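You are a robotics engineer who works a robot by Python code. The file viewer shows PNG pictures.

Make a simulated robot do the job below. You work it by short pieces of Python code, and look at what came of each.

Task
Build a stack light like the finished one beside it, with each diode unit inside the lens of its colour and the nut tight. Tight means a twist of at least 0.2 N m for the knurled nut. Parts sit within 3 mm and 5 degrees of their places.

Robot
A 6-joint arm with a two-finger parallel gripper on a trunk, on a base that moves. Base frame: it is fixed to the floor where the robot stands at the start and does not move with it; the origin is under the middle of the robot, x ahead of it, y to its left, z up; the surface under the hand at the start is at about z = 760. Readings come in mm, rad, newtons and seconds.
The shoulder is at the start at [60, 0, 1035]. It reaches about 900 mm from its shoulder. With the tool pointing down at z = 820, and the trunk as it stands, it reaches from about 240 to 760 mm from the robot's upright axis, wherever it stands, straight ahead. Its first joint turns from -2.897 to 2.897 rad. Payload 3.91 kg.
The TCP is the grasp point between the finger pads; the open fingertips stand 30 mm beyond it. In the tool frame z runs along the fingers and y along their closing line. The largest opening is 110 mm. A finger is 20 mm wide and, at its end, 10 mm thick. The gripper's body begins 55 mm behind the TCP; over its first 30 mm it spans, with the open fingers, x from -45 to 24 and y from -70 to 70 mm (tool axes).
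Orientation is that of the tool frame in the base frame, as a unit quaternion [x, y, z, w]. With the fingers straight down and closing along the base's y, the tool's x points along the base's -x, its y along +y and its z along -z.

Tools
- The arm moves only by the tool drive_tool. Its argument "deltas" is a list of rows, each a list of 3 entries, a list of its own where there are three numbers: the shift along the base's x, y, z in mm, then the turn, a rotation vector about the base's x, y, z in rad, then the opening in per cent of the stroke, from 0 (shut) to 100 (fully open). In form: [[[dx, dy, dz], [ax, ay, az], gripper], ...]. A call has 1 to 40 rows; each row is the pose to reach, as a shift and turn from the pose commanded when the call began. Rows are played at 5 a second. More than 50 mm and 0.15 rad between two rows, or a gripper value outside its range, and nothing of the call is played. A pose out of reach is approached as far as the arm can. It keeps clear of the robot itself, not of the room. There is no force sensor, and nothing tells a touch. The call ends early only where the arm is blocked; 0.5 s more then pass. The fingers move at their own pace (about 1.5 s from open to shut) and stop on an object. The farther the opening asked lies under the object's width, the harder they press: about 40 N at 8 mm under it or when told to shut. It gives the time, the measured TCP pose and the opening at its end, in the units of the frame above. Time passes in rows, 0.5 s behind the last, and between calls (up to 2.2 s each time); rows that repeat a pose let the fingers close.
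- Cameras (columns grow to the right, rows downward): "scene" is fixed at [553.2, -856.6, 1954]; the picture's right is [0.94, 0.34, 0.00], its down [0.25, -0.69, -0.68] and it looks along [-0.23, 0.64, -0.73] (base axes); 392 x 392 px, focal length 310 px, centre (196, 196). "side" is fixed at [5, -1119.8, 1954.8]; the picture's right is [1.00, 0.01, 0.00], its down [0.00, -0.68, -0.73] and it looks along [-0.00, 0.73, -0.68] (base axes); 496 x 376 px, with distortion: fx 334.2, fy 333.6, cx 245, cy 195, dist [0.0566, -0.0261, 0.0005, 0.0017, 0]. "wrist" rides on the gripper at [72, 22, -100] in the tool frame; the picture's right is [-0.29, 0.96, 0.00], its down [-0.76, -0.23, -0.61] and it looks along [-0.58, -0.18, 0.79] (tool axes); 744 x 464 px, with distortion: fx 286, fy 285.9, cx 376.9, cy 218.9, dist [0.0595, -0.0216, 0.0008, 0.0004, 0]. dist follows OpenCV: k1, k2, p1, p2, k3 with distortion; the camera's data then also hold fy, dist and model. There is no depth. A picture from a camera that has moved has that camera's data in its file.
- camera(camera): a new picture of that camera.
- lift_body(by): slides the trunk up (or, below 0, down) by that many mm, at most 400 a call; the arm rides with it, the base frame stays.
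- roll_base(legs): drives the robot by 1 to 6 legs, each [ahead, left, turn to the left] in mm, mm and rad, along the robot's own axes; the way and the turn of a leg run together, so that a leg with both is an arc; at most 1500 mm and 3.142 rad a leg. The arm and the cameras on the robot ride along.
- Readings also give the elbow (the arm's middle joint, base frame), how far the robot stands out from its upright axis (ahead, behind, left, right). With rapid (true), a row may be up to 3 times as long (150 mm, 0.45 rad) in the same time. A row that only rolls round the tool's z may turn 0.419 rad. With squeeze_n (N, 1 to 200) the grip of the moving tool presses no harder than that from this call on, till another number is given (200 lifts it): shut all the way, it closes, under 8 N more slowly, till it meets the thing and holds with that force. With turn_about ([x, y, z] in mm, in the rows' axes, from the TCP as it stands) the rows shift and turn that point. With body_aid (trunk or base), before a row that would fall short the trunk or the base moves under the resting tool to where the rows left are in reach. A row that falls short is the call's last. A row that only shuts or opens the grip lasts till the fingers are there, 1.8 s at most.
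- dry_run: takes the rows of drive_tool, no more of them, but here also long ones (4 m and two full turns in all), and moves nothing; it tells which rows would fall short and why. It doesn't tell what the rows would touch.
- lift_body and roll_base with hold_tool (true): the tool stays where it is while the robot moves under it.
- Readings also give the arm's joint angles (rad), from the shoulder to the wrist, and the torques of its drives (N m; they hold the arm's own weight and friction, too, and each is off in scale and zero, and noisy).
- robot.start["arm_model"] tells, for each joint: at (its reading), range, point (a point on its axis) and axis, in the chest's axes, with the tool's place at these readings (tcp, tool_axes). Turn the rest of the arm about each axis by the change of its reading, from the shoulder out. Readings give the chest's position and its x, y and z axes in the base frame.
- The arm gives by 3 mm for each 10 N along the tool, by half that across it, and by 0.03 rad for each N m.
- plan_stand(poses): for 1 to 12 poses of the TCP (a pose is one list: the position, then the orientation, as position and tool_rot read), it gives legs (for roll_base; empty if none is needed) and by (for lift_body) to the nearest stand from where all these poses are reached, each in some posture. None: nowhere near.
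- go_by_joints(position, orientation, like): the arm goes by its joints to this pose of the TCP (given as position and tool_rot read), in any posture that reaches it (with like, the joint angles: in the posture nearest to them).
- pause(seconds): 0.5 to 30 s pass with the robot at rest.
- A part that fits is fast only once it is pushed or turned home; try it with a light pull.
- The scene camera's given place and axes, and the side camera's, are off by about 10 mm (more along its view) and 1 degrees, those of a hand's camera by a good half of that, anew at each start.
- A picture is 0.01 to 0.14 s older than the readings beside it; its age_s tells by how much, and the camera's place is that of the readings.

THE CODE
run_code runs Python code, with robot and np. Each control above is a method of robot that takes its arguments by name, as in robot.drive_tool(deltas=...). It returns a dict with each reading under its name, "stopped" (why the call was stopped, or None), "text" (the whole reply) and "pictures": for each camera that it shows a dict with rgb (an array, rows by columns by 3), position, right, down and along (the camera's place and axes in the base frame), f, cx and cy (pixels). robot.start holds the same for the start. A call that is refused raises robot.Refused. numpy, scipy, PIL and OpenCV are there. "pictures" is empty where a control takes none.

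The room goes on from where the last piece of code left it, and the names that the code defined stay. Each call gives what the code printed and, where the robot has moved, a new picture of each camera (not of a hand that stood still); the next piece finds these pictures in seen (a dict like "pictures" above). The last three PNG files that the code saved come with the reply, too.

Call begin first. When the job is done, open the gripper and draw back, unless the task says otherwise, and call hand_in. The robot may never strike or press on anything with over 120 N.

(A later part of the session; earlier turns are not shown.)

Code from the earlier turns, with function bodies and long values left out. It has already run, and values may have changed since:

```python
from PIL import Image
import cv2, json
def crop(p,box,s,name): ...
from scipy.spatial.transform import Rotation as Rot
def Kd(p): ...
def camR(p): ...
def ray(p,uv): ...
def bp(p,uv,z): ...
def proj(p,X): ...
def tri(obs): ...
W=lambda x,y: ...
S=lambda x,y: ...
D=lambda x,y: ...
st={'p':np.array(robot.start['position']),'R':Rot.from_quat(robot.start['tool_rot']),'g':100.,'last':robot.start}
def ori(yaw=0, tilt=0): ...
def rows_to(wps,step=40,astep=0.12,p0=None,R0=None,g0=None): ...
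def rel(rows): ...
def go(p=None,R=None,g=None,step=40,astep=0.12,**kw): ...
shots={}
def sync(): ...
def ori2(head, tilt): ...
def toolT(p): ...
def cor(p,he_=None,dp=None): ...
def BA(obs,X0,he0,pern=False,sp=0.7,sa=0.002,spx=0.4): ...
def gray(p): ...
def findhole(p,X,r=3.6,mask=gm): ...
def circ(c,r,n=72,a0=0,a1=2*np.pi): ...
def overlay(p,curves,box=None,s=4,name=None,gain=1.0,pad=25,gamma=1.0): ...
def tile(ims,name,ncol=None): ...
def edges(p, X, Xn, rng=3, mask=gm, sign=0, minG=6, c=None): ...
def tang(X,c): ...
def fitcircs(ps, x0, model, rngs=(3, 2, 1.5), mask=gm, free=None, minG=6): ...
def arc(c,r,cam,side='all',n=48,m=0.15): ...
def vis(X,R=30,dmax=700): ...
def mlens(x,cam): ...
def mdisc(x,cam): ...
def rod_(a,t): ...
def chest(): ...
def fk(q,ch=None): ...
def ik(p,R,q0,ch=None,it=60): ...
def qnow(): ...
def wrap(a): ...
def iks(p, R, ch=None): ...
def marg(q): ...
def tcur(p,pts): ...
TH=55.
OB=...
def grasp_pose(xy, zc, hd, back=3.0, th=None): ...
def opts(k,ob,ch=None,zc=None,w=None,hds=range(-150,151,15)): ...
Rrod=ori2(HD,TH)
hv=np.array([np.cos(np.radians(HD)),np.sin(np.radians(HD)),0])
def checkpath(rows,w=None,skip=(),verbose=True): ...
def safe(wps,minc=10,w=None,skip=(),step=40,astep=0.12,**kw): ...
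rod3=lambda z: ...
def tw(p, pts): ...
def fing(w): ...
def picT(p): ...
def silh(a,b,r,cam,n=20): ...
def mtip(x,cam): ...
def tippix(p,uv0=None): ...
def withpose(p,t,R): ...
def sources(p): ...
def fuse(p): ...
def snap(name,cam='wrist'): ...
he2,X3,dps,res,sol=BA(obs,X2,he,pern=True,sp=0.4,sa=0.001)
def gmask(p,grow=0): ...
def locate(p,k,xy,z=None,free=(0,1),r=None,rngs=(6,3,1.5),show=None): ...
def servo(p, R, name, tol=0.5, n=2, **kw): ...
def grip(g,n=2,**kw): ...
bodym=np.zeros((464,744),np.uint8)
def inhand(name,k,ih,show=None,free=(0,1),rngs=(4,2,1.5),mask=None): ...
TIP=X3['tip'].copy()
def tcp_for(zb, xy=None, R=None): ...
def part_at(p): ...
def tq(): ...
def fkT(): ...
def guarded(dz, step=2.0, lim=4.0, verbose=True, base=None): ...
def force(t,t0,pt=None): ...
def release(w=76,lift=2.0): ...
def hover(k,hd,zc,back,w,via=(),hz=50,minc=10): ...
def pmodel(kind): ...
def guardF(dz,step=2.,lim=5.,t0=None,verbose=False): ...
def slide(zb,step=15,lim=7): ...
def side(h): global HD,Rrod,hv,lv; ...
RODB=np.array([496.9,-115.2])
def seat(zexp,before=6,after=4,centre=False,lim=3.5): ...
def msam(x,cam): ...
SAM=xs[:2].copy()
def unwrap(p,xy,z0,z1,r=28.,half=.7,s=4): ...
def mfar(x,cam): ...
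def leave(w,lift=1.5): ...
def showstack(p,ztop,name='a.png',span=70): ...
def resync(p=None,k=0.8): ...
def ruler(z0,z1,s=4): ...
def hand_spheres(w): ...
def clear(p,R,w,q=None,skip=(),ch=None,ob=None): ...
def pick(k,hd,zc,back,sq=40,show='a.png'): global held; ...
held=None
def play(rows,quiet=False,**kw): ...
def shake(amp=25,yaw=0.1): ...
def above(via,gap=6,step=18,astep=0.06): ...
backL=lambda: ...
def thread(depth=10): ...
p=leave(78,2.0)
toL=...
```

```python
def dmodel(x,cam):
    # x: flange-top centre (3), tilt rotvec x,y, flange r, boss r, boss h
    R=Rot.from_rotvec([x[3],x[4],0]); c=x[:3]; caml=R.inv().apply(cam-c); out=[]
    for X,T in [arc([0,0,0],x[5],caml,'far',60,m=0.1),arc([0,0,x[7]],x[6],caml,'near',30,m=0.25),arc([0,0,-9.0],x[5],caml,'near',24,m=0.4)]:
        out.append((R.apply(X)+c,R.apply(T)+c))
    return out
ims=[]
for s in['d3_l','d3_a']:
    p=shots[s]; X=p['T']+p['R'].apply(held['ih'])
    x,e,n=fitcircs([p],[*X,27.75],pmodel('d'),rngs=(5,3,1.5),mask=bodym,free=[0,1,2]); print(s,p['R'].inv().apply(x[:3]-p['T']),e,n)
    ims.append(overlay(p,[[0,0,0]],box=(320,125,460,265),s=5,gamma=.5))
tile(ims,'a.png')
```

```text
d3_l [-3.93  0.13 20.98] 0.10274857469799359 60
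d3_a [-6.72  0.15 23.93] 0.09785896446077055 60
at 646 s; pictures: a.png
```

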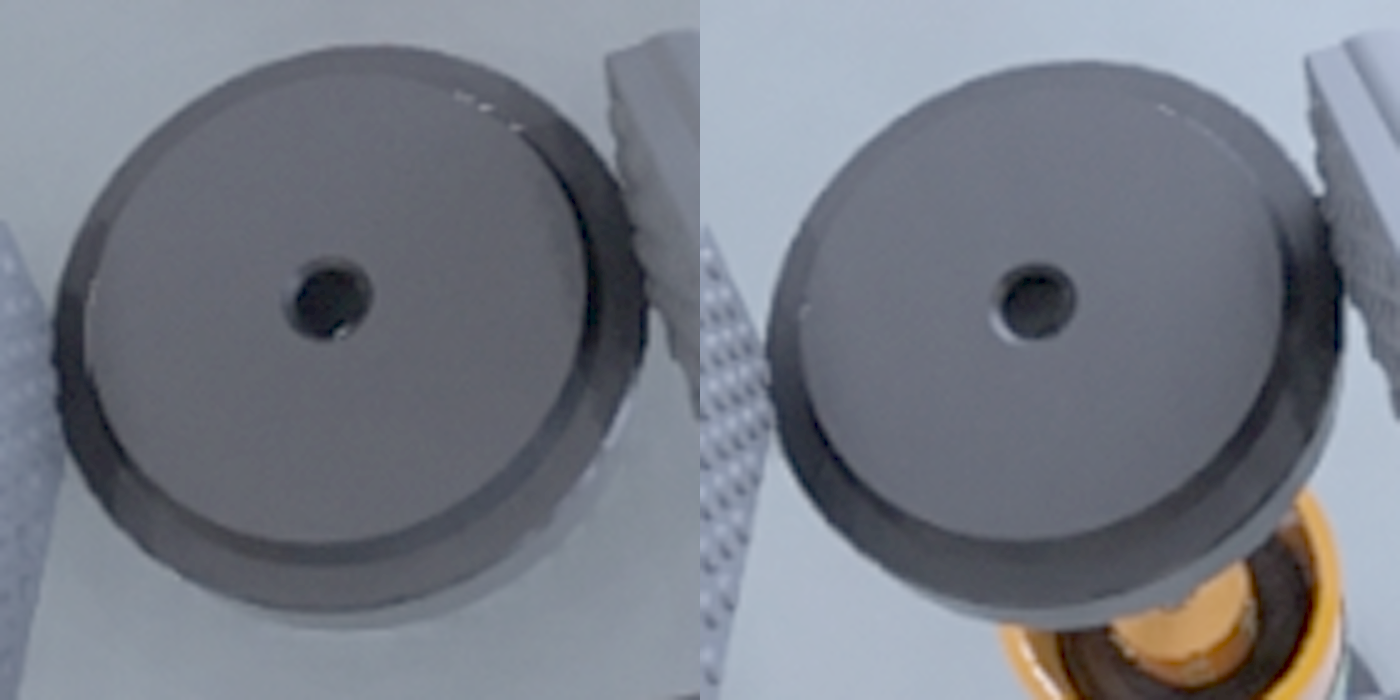

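```python
def dmodel(x,cam):
    R=Rot.from_rotvec([x[3],x[4],0]); c=x[:3]; caml=R.inv().apply(cam-c); out=[]
    for X,T in [arc([0,0,0],x[5],caml,'far',60,m=0.1),arc([0,0,x[7]],x[6],caml,'near',30,m=0.1),arc([0,0,x[8]],x[5],caml,'near',24,m=0.4),arc([0,0,x[7]],4.5,caml,'all',12)]:
        out.append((R.apply(X)+c,R.apply(T)+c))
    return out
ims=[]
p=shots['d3_l']; X=p['T']+p['R'].apply([-3.93,.13,20.98])
x0,e,n=fitcircs([p],[*X,0,0,27.75,22.3,3.2,-9.0],dmodel,rngs=(2,1.5),mask=bodym,free=[0,1,2,6,7,8],minG=2); print(x0,e,n)
ims.append(overlay(p,[c[0] for c in dmodel(x0,cor(p)['position'])],box=(320,125,460,265),s=5,gamma=.5))
p=shots['d3_a']; X=p['T']+p['R'].apply([-6.72,.15,23.93])
x1,e,n=fitcircs([p],[*X,*x0[3:]],dmodel,rngs=(2,1.5),mask=bodym,free=[0,1,2,3,4],minG=2); print(x1,x1[3:5]*57.3,e,n,p['R'].inv().apply(x1[:3]-p['T']))
ims.append(overlay(p,[c[0] for c in dmodel(x1,cor(p)['position'])],box=(320,125,460,265),s=5,gamma=.5))
tile(ims,'a.png')
```

```text
[779.35 297.57 802.83   0.     0.    27.75  22.45   2.82 -10.12] 0.11319621135560579 125
[ 496.99 -117.22 1100.99    0.02    0.01   27.75   22.45    2.82  -10.12] [1.3 0.4] 0.1175454758039143 125 [-6.43  0.09 24.08]
at 646 s; pictures: a.png
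```

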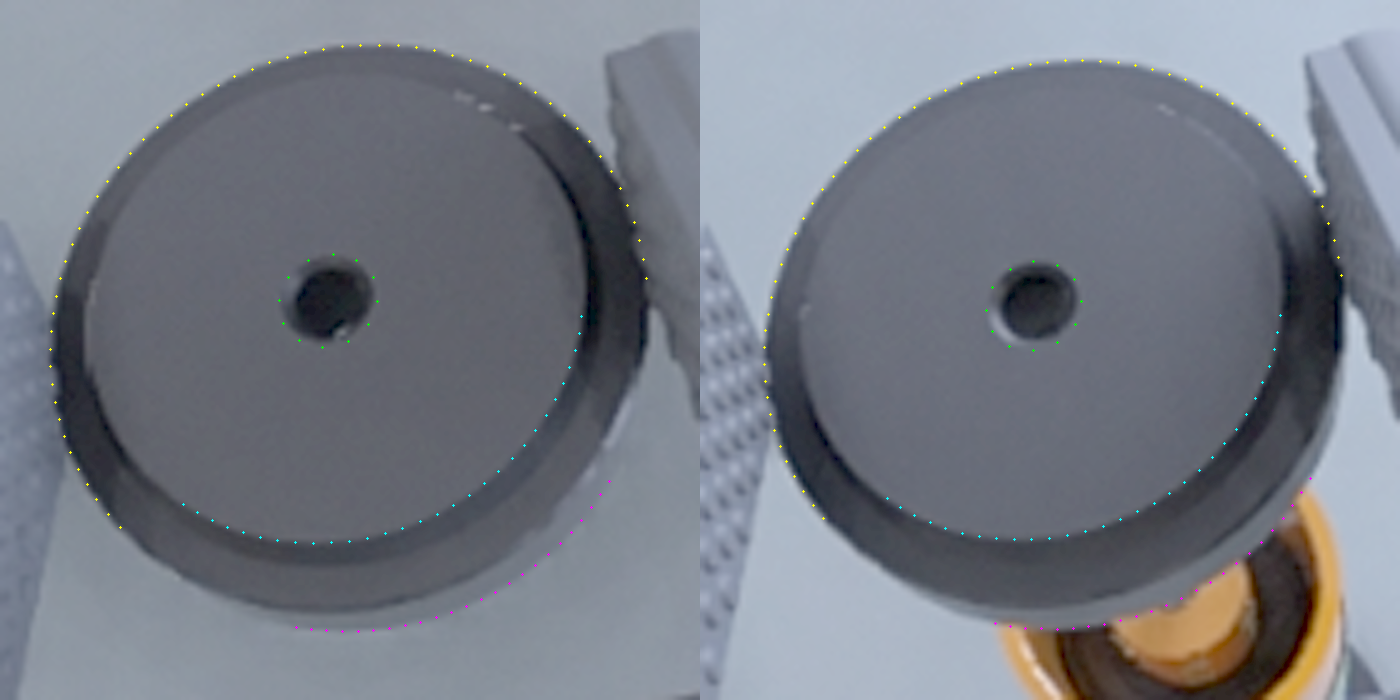

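```python
held['ih']=np.array([-6.7,0.1,24.3]); held['w']=54.3
e=part_at(shots['d3_a'])-TIP; print(e)
go(st['p']-[e[0]*.8,e[1]*.8,1],quiet=True); e=part_at(snap('tmp'))-TIP; print(e)
go(st['p']-[e[0]*.4,e[1]*.4,0.5],quiet=True)
thread(depth=12)
seat(995.5)
```

```text
[ 0.52 -1.6   6.33]
[1.49 0.54 5.32]
1116.5:(-0,0,0.1) 1114.7:(0,-0,-0.1) 1112.8:(0,-0,0.1) 1111.0:(2,-1,2.6) 1109.1:(1,1,-0.1) 1107.3:(0,2,0.3) 1105.4:(1,1,-0.1) 1103.6:(-0,1,0.3) 1101.7:(-0,-1,-0.1)
d3_t in tool [-6.8   0.12 24.15] res 0.10 n 60 w 54.3 world [ 495.69 -114.6  1082.06]
 off [ -0.72   0.88 -12.25]
 resync [ 0.1   0.86 -0.32] [-5.07 -2.44 -0.18]
1088:0.7 1074:-0.7 1061:0.5 1047:-1.5 1033:1.6
1032.0:(1,0,-0.1) 1030.7:(0,-1,-1.4) 1029.5:(-1,2,0.3) 1028.2:(-0,-1,-0.0) 1027.0:(-0,0,-0.2) 1025.7:(-0,0,-0.2) 1024.5:(0,-0,-0.1) 1023.2:(1,-1,2.6)
d3_s in tool [-6.75  0.11 24.22] res 0.12 n 56 w 54.3 world [ 496.17 -114.94 1006.26]
 underside at [ 496.24 -115.12  993.96] expected 995.5 cmd 991.5
Traceback (most recent call last):
  File "code70", line 7, in <module>
    seat(995.5)
    ~~~~^^^^^^^
  File "code38", line 11, in seat
    if ok or abs(z[2]-zexp)>2.2: raise RuntimeError('seat?')
                                 ^^^^^^^^^^^^^^^^^^^^^^^^^^^
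RuntimeError: seat?
at 659 s; pictures: scene, wrist, side
```

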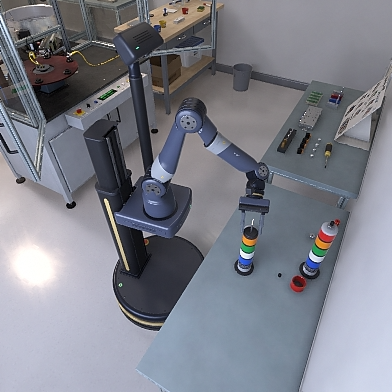

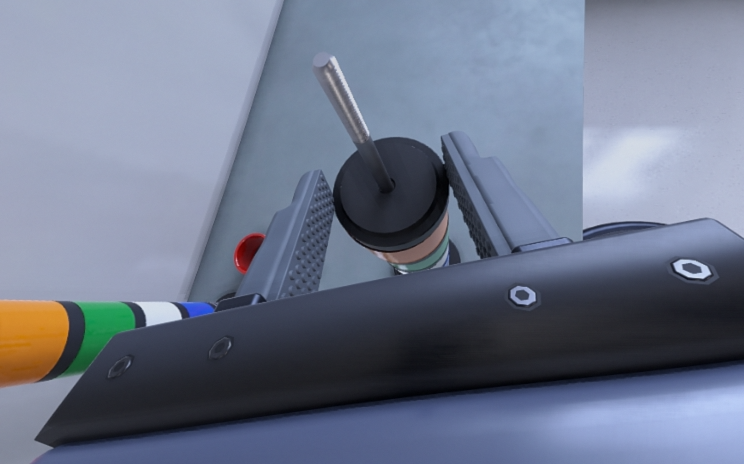

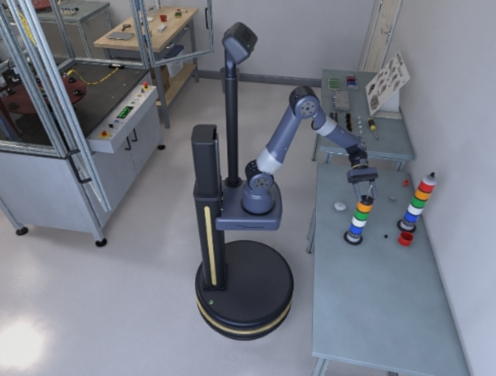

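```python
p=leave(78,0.8); OB['stack'][3]=1012; showstack(p,1007.6,name='c.png',span=100)
for hd in(-10,-5,0,5):
    pg,Rg=grasp_pose(OB['ur'][:2],765,hd,6); print(hd,[np.round(iks(pg+[0,0,z],Rg)[0],2) for z in(0,100)],clear(pg,Rg,42,iks(pg,Rg)[0],skip=('ur',)))
x=hover('ur',-2,765,6,42,via=[([560,150,1060],ori2(-55,TH),42/1.1),([740,260,930],ori2(-10,TH))])
```

```text
open 78.2
path: clear 32 rod row 0/5, joint margin 0.61, min|j6| 1.24, max dq 0.06
-10 [array([-0.44,  1.7 ,  0.11, -0.87,  0.66, -2.01]), array([-0.44,  1.47,  0.28, -0.82,  0.7 , -2.07])] (np.float64(25.183756376530482), 'wall')
-5 [array([-0.42,  1.64,  0.24, -0.88,  0.54, -2.03]), array([-0.42,  1.43,  0.38, -0.79,  0.59, -2.13])] (np.float64(23.453805480979327), 'wall')
0 [array([-0.4 ,  1.6 ,  0.33, -0.86,  0.43, -2.09]), array([-0.4 ,  1.4 ,  0.45, -0.74,  0.49, -2.23])] (np.float64(21.314024084712855), 'wall')
5 [array([-0.37,  1.58,  0.38, -0.78,  0.33, -2.22]), array([-0.37,  1.37,  0.49, -0.63,  0.4 , -2.38])] (np.float64(19.285546063842844), 'wall')
path: clear 22 wall row 14/17, joint margin 0.35, min|j6| 0.49, max dq 0.26
ur fit [858.9  259.59 787.6   12.  ] res 0.16 n 60 hole [859.1  259.42 786.8 ]
at 666 s; pictures: scene, wrist, side, c.png, b.png
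```

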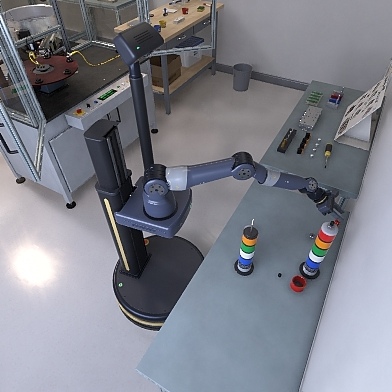

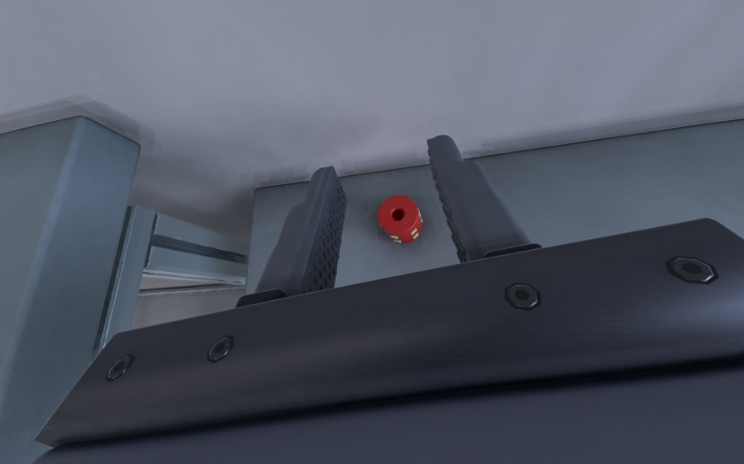

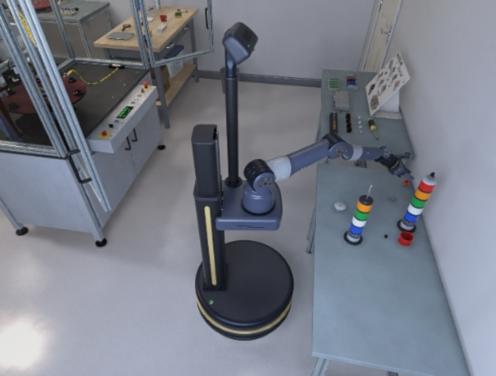

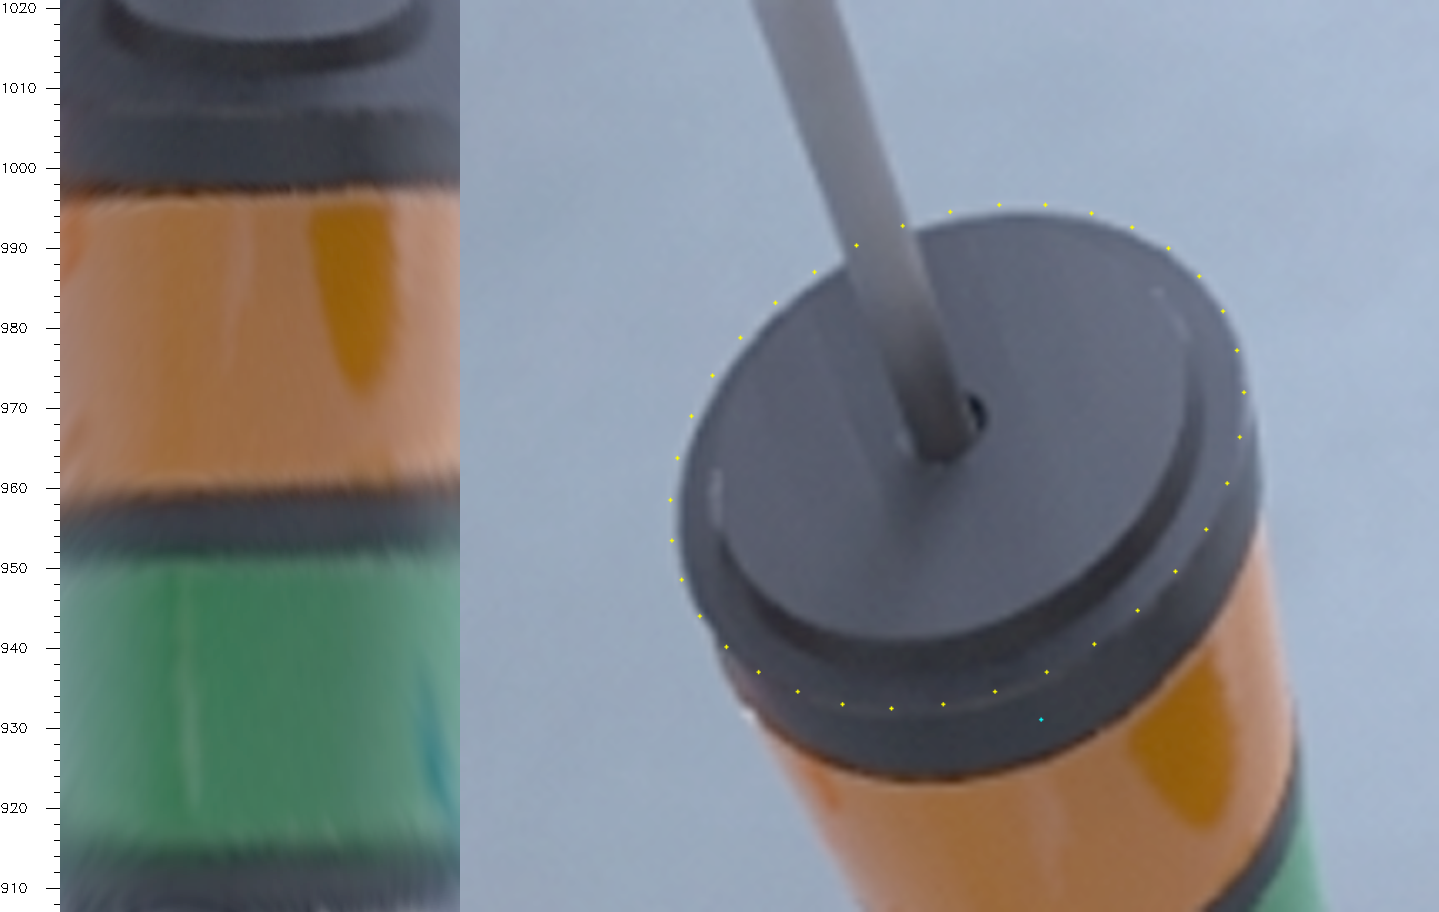

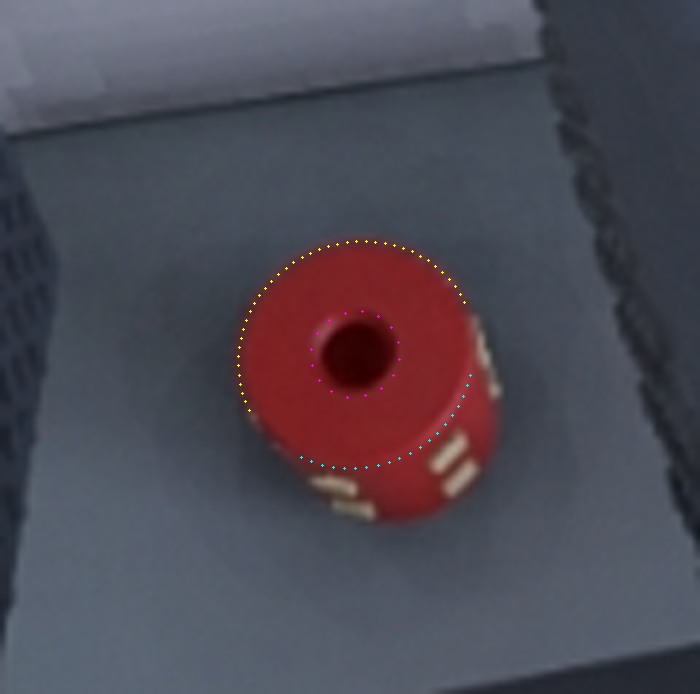

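```python
pick('ur',-2,765,6,sq=200)
above([(st['p']+[-130,-20,10],ori2(-15,TH)),([600,180,860],ori2(-45,TH)),([560,130,1000],ori2(-60,TH)),(tcp_for(TIP[2]+30)-hv*130,Rrod)])
thread()
seat(1010.8,after=5)
```

```text
ur fit [859.38 259.72 787.6   11.67] res 0.12 n 59 hole [859.04 259.44 786.8 ]
path: clear 21 wall row 5/6, joint margin 0.25, min|j6| 0.48, max dq 0.02
820.9:(0,-1,0.3) 813.9:(0,-0,-0.0) 806.9:(-0,-0,0.5) 799.9:(1,0,-0.8) 792.9:(1,0,-0.2)
ur fit [859.91 259.46 787.6   11.67] res 0.17 n 60 hole [860.24 259.57 786.8 ]
 to go [ 0.57  1.23 -2.85] [-0.12  2.44  3.96]
ur fit [859.99 260.04 787.6   11.73] res 0.18 n 60 hole [860.31 260.15 786.8 ]
 to go [-1.23 -0.08 -0.97] [-2.37  2.55  5.67]
ur fit [859.01 258.97 787.6   11.65] res 0.11 n 60 hole [859.24 259.1  786.8 ]
 to go [-0.55 -0.6  -0.72] [-0.55  3.12 -3.97]
 width 22.4 F [0.46 0.46 0.42]
ur fit [859.29 259.67 787.6   11.67] res 0.10 n 37 hole [859.7  259.76 786.8 ]
 in tool [ 4.41  0.18 12.06]
ur_l in tool [ 4.39  0.27 12.04] res 0.20 n 59 w 22.4 world [859.19 260.58 793.12]
ur_l in tool [ 4.42  0.25 12.08] res 0.19 n 60 w 22.4 world [859.7  259.95 817.4 ]
path: clear 38 wall row 0/8, joint margin 0.44, min|j6| 0.47, max dq 0.18
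path: clear 70 nut row 0/9, joint margin 0.86, min|j6| 0.67, max dq 0.05
path: clear 116 lid row 0/9, joint margin 0.70, min|j6| 1.07, max dq 0.04
path: clear 118 rod row 11/12, joint margin 0.37, min|j6| 1.33, max dq 0.03
path: clear 17 rod row 8/9, joint margin 0.40, min|j6| 1.35, max dq 0.04
ur_a in tool [ 4.34  0.09 11.97] res 0.12 n 60 w 22.4 world [ 496.17 -116.71 1119.51]
 off [-0.48 -1.25  9.9 ] [ 3.34 -0.69  3.95]
 off [ 0.44 -0.47  8.39] [ 2.95 -0.05  5.05]
 off [ 0.96 -1.28  5.87]
1116.5:(0,-1,-0.4) 1114.6:(0,-0,-0.1) 1112.6:(0,-0,0.1) 1110.6:(-0,0,0.2) 1108.6:(0,0,-0.1) 1106.6:(-0,2,0.5) 1104.6:(-1,1,-0.2) 1102.7:(0,-0,-0.1)
ur_t in tool [ 4.34  0.08 11.97] res 0.10 n 60 w 22.4 world [ 497.31 -115.44 1101.08]
 off [ 0.68  0.05 -8.53]
 resync [ 0.6  -0.98  1.69] [-3.66 -0.13 -5.87]
1090:0.4 1076:-0.6 1062:0.7 1048:0.1
1046.5:(2,-0,-0.7) 1045.3:(1,0,-0.1) 1044.0:(-1,-0,-0.2) 1042.8:(1,0,-0.1) 1041.6:(1,1,0.2) 1040.4:(-1,-1,2.7) 1039.2:(-1,-1,3.3) 1037.9:(-0,-3,8.6) CONTACT
ur_s in tool [ 4.38  0.15 12.02] res 0.20 n 60 w 22.3 world [ 496.59 -115.56 1036.31]
 underside at [ 496.49 -115.76 1008.71] expected 1010.8 cmd 1007.0222222222222
at 699 s; pictures: scene, wrist, side, a.png
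```

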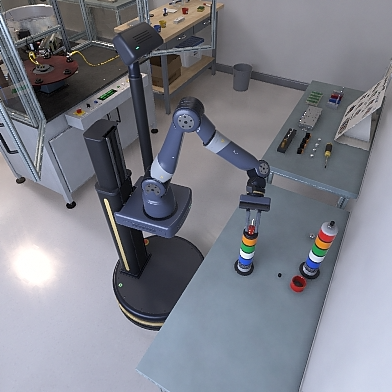

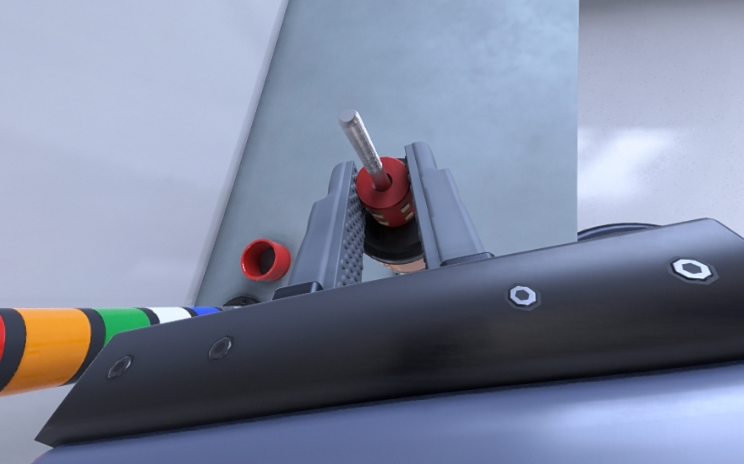

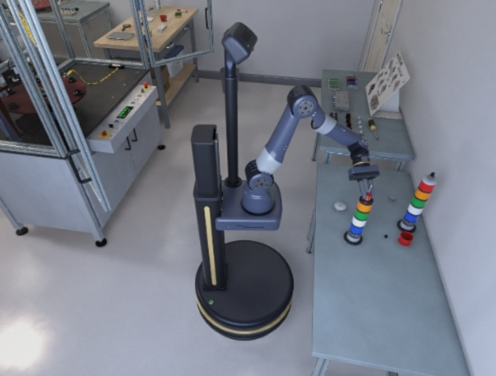

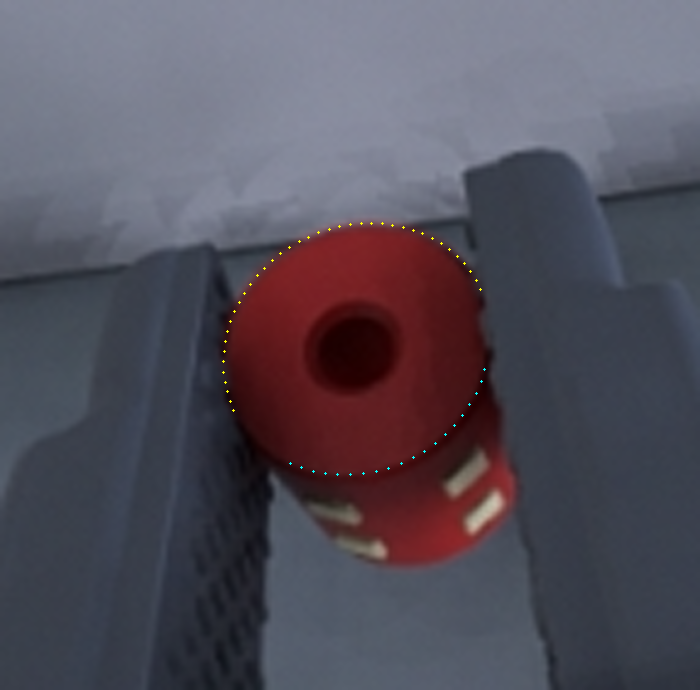

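```python
p=leave(50,3.0); OB['stack'][3]=1040
for hd in range(40,91,5):
    pg,Rg=grasp_pose(OB['Lr'][:2],768,hd,7); out=[]
    for z in(0,50,100,200):
        q=iks(pg+[0,0,z],Rg); c=clear(pg+[0,0,z],Rg,76,q[0],skip=('Lr',)) if q else (0,'none'); out.append('%.0f %s'%c)
    print(hd,out,np.round(iks(pg,Rg)[0],2) if iks(pg,Rg) else None)
```

```text
open 50.4
path: clear 18 rod row 0/5, joint margin 0.59, min|j6| 1.25, max dq 0.06
40 ['-8 stack', '-0 stack', '16 stack', '40 sample'] [0.44 1.32 0.97 1.3  0.88 1.09]
45 ['-3 stack', '5 stack', '23 stack', '43 sample'] [0.45 1.35 0.89 1.22 0.97 1.11]
50 ['2 stack', '10 stack', '27 stack', '47 sample'] [0.46 1.38 0.81 1.16 1.05 1.14]
55 ['2 stack', '11 stack', '29 stack', '51 sample'] [0.46 1.43 0.71 1.09 1.15 1.15]
60 ['3 stack', '12 stack', '29 stack', '55 sample'] [0.46 1.47 0.6  1.04 1.24 1.17]
65 ['4 stack', '9 stack', '26 stack', '57 rod'] [0.46 1.53 0.48 1.   1.35 1.19]
70 ['3 stack', '5 stack', '20 stack', '48 rod'] [0.46 1.6  0.32 0.96 1.46 1.22]
75 ['1 stack', '1 stack', '11 stack', '37 rod'] [0.46 1.7  0.09 0.93 1.6  1.27]
80 ['0 none', '0 none', '0 none', '0 none'] None
85 ['0 none', '0 none', '0 none', '0 none'] None
90 ['0 none', '0 none', '0 none', '0 none'] None
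at 702 s; pictures: scene, wrist, side
```

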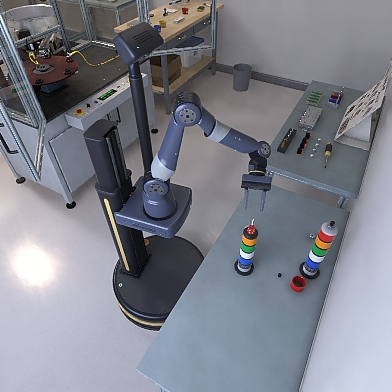

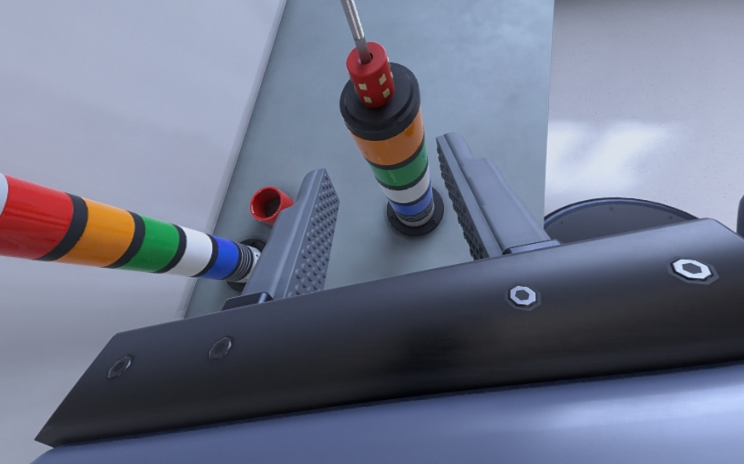

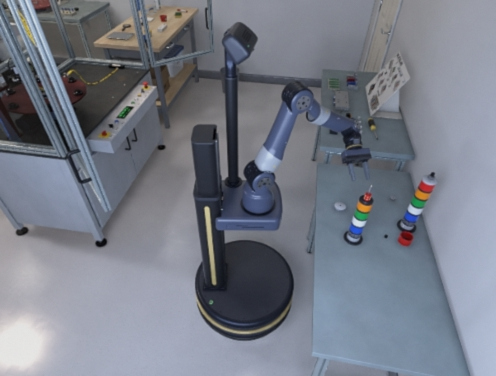

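```python
X,e=tri([(cor(shots['b0']),(617,55)),(cor(shots['b12']),(610,19)),(cor(shots['d4_h']),(208,226)),(cor(shots['Lb_s']),(536,64))]); print('cap top',X,e)
OB['cap']=[X[0],X[1],8,X[2]+1]
def allclear(p,R,w,q,skip):
    out=[];sk=list(skip)
    for i in range(3):
        c=clear(p,R,w,q,skip=sk); out.append('%.0f %s'%c); sk.append(c[1])
    return out
for hd in range(-55,-24,5):
    pg,Rg=grasp_pose(OB['Lr'][:2],773,hd,7); q=iks(pg,Rg)[0]; print(hd,allclear(pg,Rg,72,q,('Lr',)),np.round(q,2),allclear(pg+[0,0,100],Rg,72,iks(pg+[0,0,100],Rg)[0],('Lr',)))
```

```text
cap top [ 646.8  -107.83  770.38] [array([-0.2,  0.6]), array([-1.1, -1.2]), array([-0.3,  1. ]), array([0.3, 0.1])]
-55 ['-10 sample', '17 sbase', '27 cap'] [-0.03  1.27  1.08 -1.43  0.76 -1.05] ['-10 sample', '59 stack', '69 rod']
-50 ['-10 sample', '15 sbase', '25 cap'] [-0.01  1.24  1.14 -1.54  0.69 -1.  ] ['-10 sample', '50 stack', '61 rod']
-45 ['-5 sample', '14 sbase', '24 cap'] [ 0.    1.22  1.19 -1.66  0.62 -0.95] ['-5 sample', '39 stack', '51 rod']
-40 ['2 sample', '12 sbase', '17 stack'] [ 0.03  1.21  1.23 -1.8   0.55 -0.87] ['2 sample', '27 stack', '40 rod']
-35 ['6 stack', '9 sample', '10 sbase'] [ 0.05  1.19  1.27 -1.97  0.49 -0.78] ['9 sample', '15 stack', '30 rod']
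-30 ['-6 stack', '9 sbase', '14 sample'] [ 0.08  1.18  1.3  -2.16  0.44 -0.67] ['-1 stack', '14 sample', '18 rod']
-25 ['-19 stack', '4 rod', '8 sbase'] [ 0.11  1.17  1.33 -2.38  0.39 -0.53] ['-16 stack', '4 rod', '16 sample']
at 702 s; pictures: none, as the robot has not moved
```

```python
side(52.)
safe([([440,-10,1170],ori2(-80,TH)),([440,-40,1190],ori(100,0)),([440,-60,1190],ori(0,0)),([430,-70,1190],ori(-128,0)),([430,-70,1180],ori2(52,TH))],quiet=True)
p_before=snap('pre'); off=p_before['T']-st['p']; print(st['last']['robot x, y, heading'])
r=robot.roll_base(legs=[[-26,-158,0]]); print(r['text']); st['last']=r
p=snap('post'); st['p']=p['T'].copy(); st['R']=p['R']
feats={'tip':TIP,'lid':X3['lid'],'nut':X3['nut'],'cap':np.array([646.8,-107.8,772])}
overlay(p,[circ(TIP,2.3,12),circ([*X3['lid']],3,12),circ([*OB['Lr'][:2],796.5],27.8,40),circ([*SAM,1000],28,40),circ([*RODB,1007.7],27.8,40)],box=(200,0,744,300),s=2.6,name='a.png');
```

```text
path: clear 67 stack row 0/53, joint margin 0.35, min|j6| 1.43, max dq 0.13
[-2.6, -0.1, -0.0]
time_s: 715.2
position: [404.7, -230.0, 1179.7]
tool_rot: [0.797, 0.39, 0.413, -0.203]
gripper_width: 50.4
joint angles: [0.653, 0.124, 0.0, 1.663, 0.97, 1.442, 1.4]
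joint torques: [0.67, -9.37, 0.31, -5.14, 1.22, 0.15, 0.01]
elbow: [47.6, -168.1, 1400.4]
trunk travel left (down, up): [-475.0, 115.0]
robot x, y, heading: [-26.1, -156.3, 0.005]
stands out: [478.0, 296.0, 296.0, 296.0]
chest position: [-24.6, -156.5, 1035.5]
chest axes: [[1.0, 0.0027, -0.0003], [-0.0027, 1.0, -0.0008], [0.0003, 0.0008, 1.0]]
at 715 s; pictures: scene, wrist, side, a.png
```

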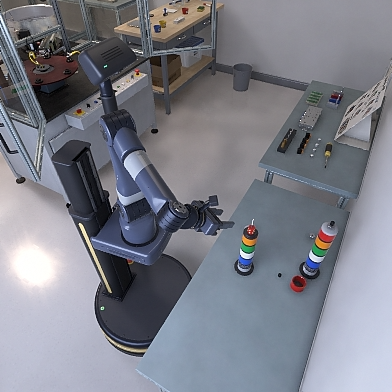

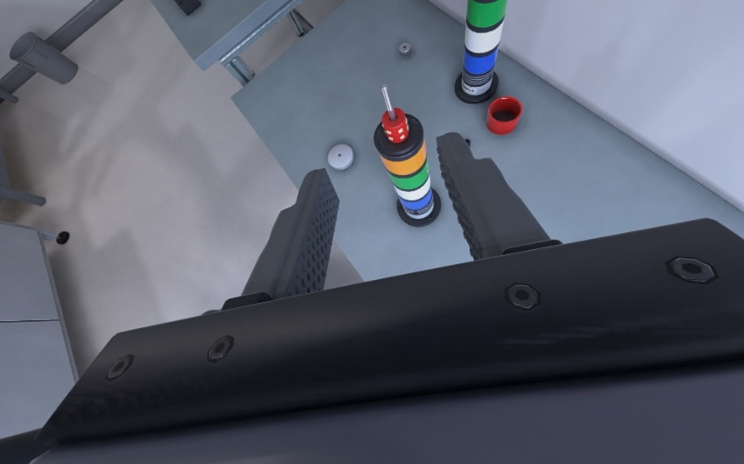

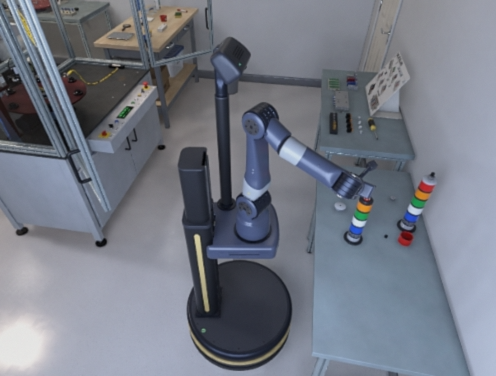

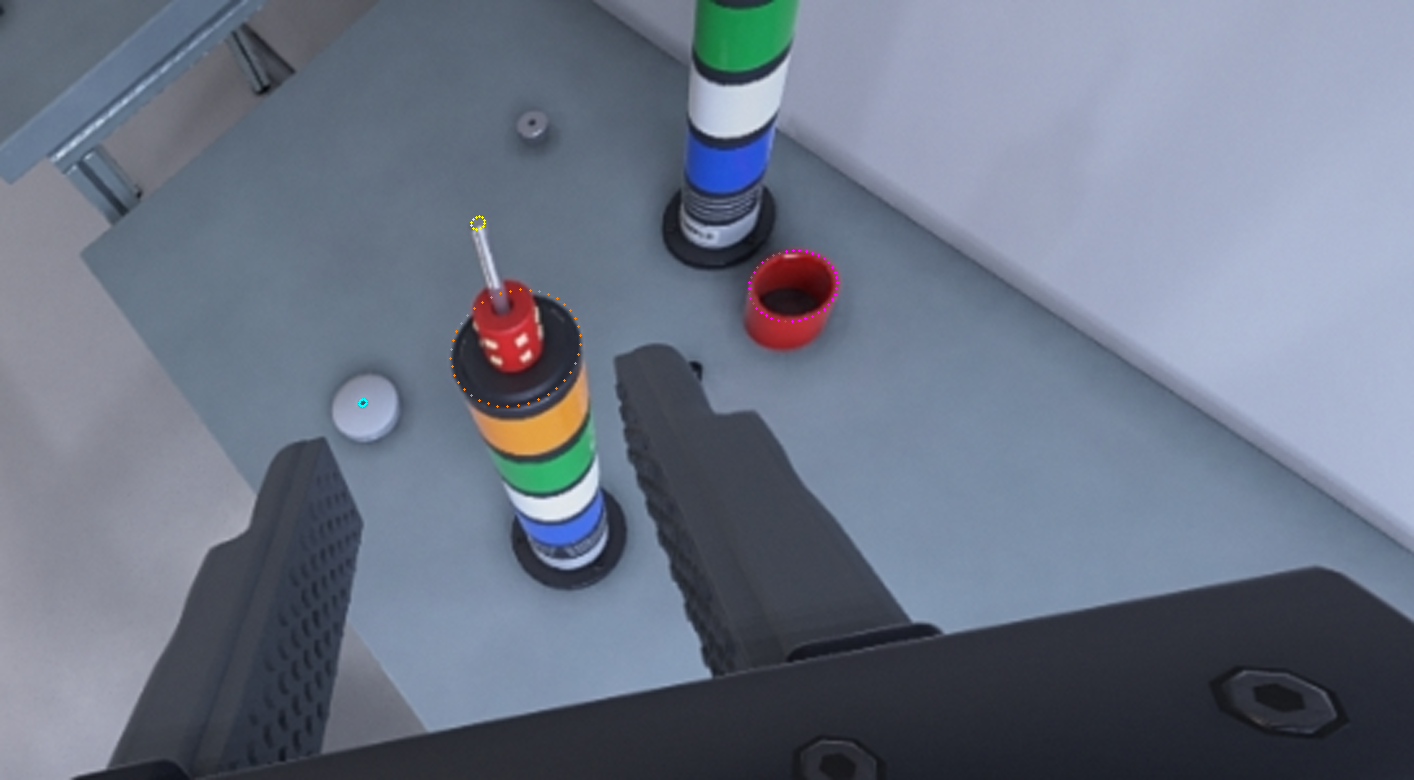

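```python
side(62.)
for hd in range(40,71,5):
    pg,Rg=grasp_pose(OB['Lr'][:2],769,hd,7); q=iks(pg,Rg)
    if q: print(hd,allclear(pg,Rg,76,q[0],('Lr',)),np.round(q[0],2))
x=hover('Lr',48,769,7,76,via=[([520,-260,1130],ori2(50,TH),76/1.1),([660,-200,1000],ori2(48,TH))])
pick('Lr',48,769,7,sq=200)
```

```text
40 ['22 cap', '26 stack', '27 sbase'] [0.16 1.27 1.08 1.53 0.67 1.04]
45 ['21 cap', '30 sbase', '34 stack'] [0.18 1.3  1.02 1.42 0.75 1.08]
50 ['21 cap', '34 sbase', '40 stack'] [0.19 1.32 0.96 1.33 0.83 1.12]
55 ['21 cap', '38 sbase', '40 table'] [0.2  1.36 0.88 1.25 0.91 1.15]
60 ['22 cap', '40 table', '40 table'] [0.21 1.39 0.79 1.18 1.   1.17]
65 ['23 cap', '40 table', '40 table'] [0.22 1.43 0.7  1.12 1.1  1.19]
70 ['22 cap', '40 table', '40 table'] [0.22 1.48 0.59 1.06 1.2  1.21]
path: clear 26 Lr row 15/16, joint margin 0.62, min|j6| 0.81, max dq 0.08
Lr fit [ 723.69 -129.39  796.5    27.8 ] res 0.20 n 100 hole None
Lr fit [ 723.69 -129.39  796.5    27.8 ] res 0.21 n 100 hole None
path: clear 23 cap row 5/6, joint margin 0.75, min|j6| 0.79, max dq 0.03
826.3:(-0,0,0.2) 819.3:(-0,-0,0.4) 812.3:(0,0,0.0) 805.3:(1,1,-1.0) 798.3:(0,0,0.1)
Lr fit [ 723.46 -129.55  796.5    27.8 ] res 0.30 n 100 hole None
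 to go [ 1.33  0.56 -3.86] [-2.75  0.08  2.75]
Lr fit [ 723.62 -129.99  796.5    27.8 ] res 0.46 n 96 hole None
 to go [ 0.81 -0.61  0.59] [-2.63 -0.64  3.01]
 width 54.4 F [-0.07 -0.14  0.2 ]
Lr fit [ 723.65 -128.18  796.5    27.8 ] res 0.18 n 74 hole None
 in tool [8.94 0.25 9.07]
Lr_l in tool [9.   0.22 9.16] res 0.24 n 100 w 54.4 world [ 723.06 -128.25  801.47]
Lr_l in tool [8.94 0.28 9.06] res 0.10 n 100 w 54.4 world [ 722.55 -128.44  827.09]
at 727 s; pictures: scene, wrist, side, b.png, a.png
```

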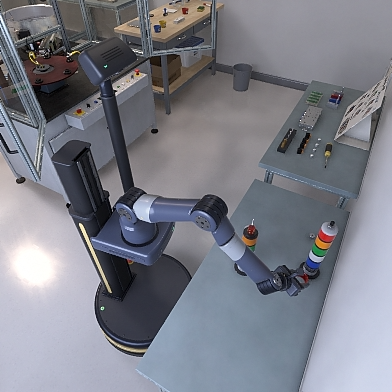

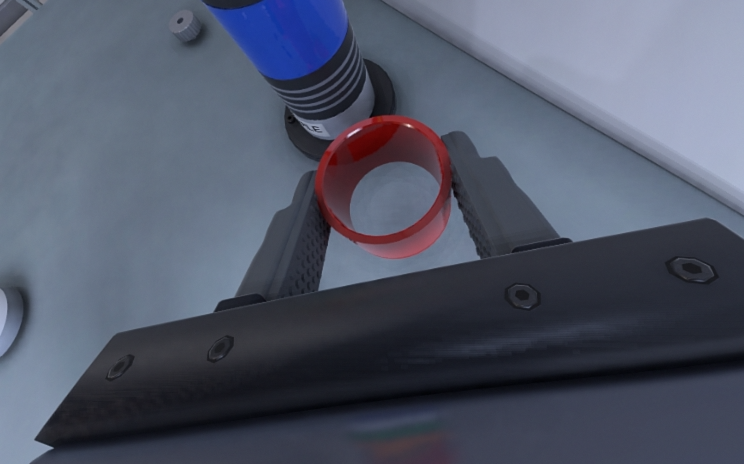

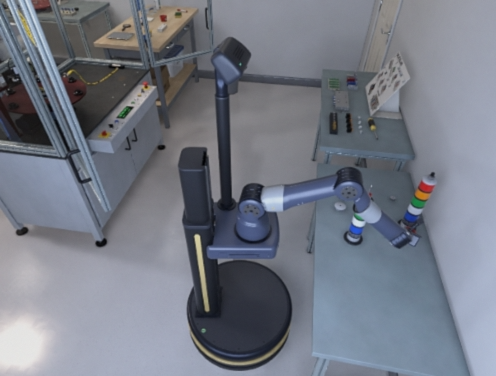

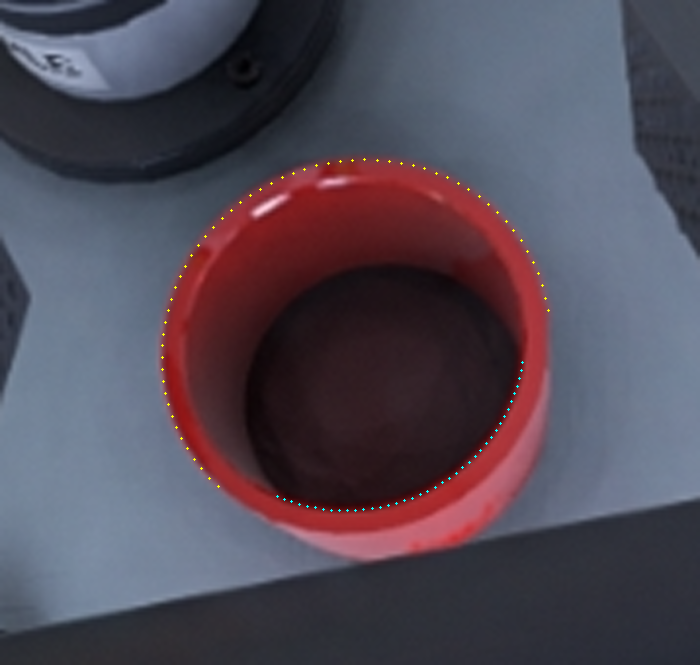

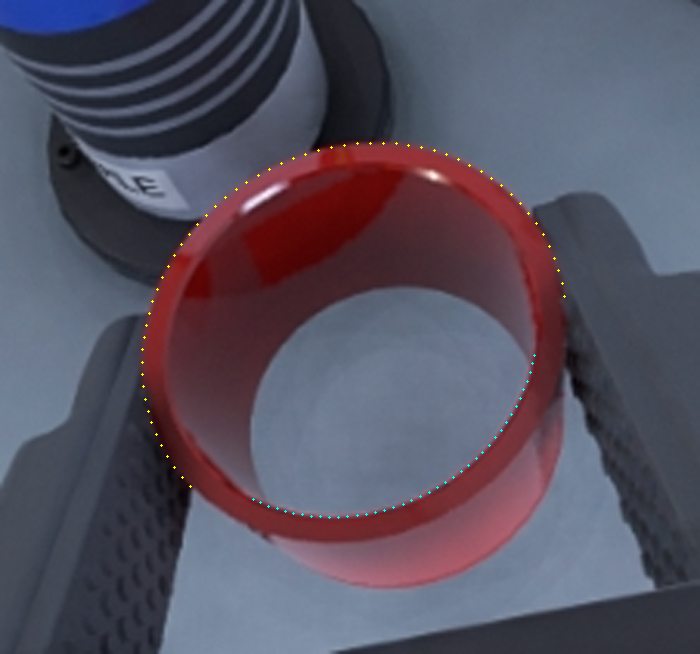

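```python
above([(st['p']+[-40,-70,30],),([600,-250,1000],ori2(55,TH)),(tcp_for(TIP[2]+30)-hv*130,Rrod)])
p=shots['tmp']; shots['tipN0']=p; ims=[overlay(p,[circ(TIP,2.3,12)],s=None,pad=14)]
ok=guardF(25,5); p=snap('tipN1'); ims.append(overlay(p,[circ(TIP,2.3,12)],s=None,pad=14))
ok=guardF(20,5); p=snap('tipN2'); ims.append(overlay(p,[circ(TIP,2.3,12)],s=None,pad=14))
tile([cv2.resize(i,None,fx=.7,fy=.7) for i in ims],'a.png'); print(part_at(p))
```

```text
path: clear 50 cap row 0/5, joint margin 0.84, min|j6| 0.82, max dq 0.04
path: clear 88 stack row 3/10, joint margin 0.84, min|j6| 0.92, max dq 0.04
path: clear 61 stack row 5/13, joint margin 0.49, min|j6| 1.19, max dq 0.05
path: clear 30 rod row 8/9, joint margin 0.53, min|j6| 1.22, max dq 0.05
Lr_a in tool [8.94 0.32 9.07] res 0.12 n 100 w 54.4 world [ 496.64 -115.18 1127.53]
 off [0.17 0.6  9.02] [-1.62  2.01 -2.03]
 off [ 0.24 -0.29  8.07] [-1.26  1.98 -3.29]
 off [0.65 0.92 4.94]
1117.3:(0,1,0.1) 1112.3:(-0,-0,0.3) 1107.3:(1,0,0.1) 1102.3:(0,0,0.2) 1097.3:(1,0,-0.3)
1092.3:(-0,-0,0.3) 1087.3:(0,0,0.0) 1082.3:(-0,-0,0.1) 1077.3:(0,0,0.4)
[ 496.82 -115.33 1043.29]
at 743 s; pictures: scene, wrist, side, a.png
```

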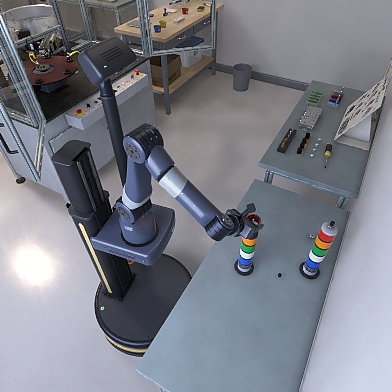

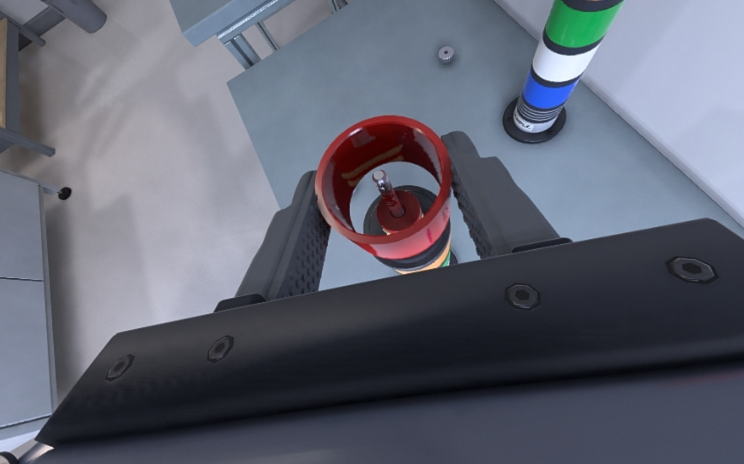

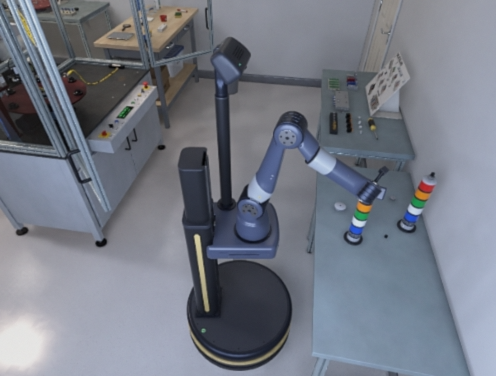

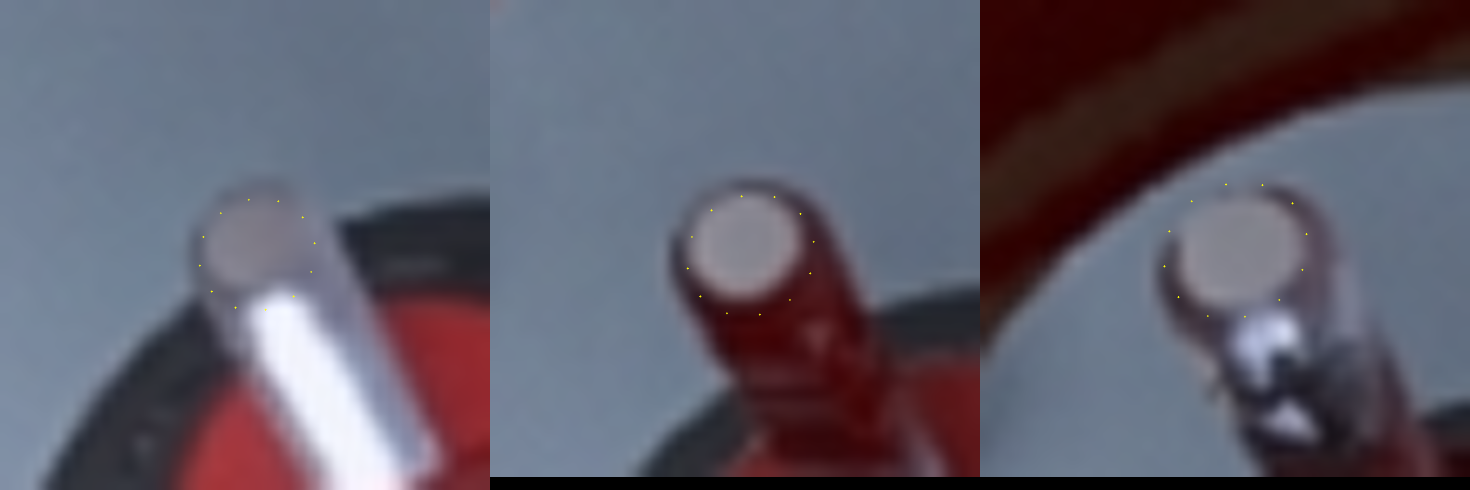

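```python
resync(p); RODB=np.array([496.7,-115.4])
seat(1007.4,before=8,centre=True,after=5)
p=leave(78,2.0); OB['stack'][3]=1046; showstack(p,1044,name='c.png')
def mlid(x,cam): return [arc(x[:3],x[3],cam,'far',40,m=0.1)]
c=X3['lid'][:2]
Image.fromarray(np.hstack([ruler(750,790,10)]+[cv2.resize(unwrap(shots[s],np.array(c),750,790,s=10,r=27.75),(300,400)) for s in['s14','s15','Lb_s','uw_h']])).save('b.png')
tile([overlay(shots[s],[circ([*c,772.3],27.75),circ([*c,763],27.75),circ([*c,775],3.3,12)],s=None,pad=8) for s in['Lb_s','fall']],'a.png')
```

```text
resync [0.55 0.6  0.33] [ 1.9  -2.11  3.54]
1065:-0.5 1053:-0.1
 centre [-0.69  0.35]
 centre [-0.8  -0.49]
1048.6:(-0,-1,0.1) 1047.4:(0,0,-0.2) 1046.2:(0,0,-0.1) 1045.0:(0,-0,0.1) 1043.9:(-1,-1,0.5) 1042.7:(0,0,0.2) 1041.5:(0,0,0.1) 1040.3:(0,0,1.3) 1039.1:(-0,1,6.7) CONTACT
Lr_s in tool [8.93 0.26 9.05] res 0.19 n 98 w 54.4 world [ 496.23 -116.22 1043.21]
 underside at [ 496.25 -116.13 1006.71] expected 1007.4 cmd 1004.7636363636359
open 78.2
path: clear 32 rod row 0/5, joint margin 0.72, min|j6| 1.12, max dq 0.06
at 753 s; pictures: scene, wrist, side, c.png, b.png, a.png
```

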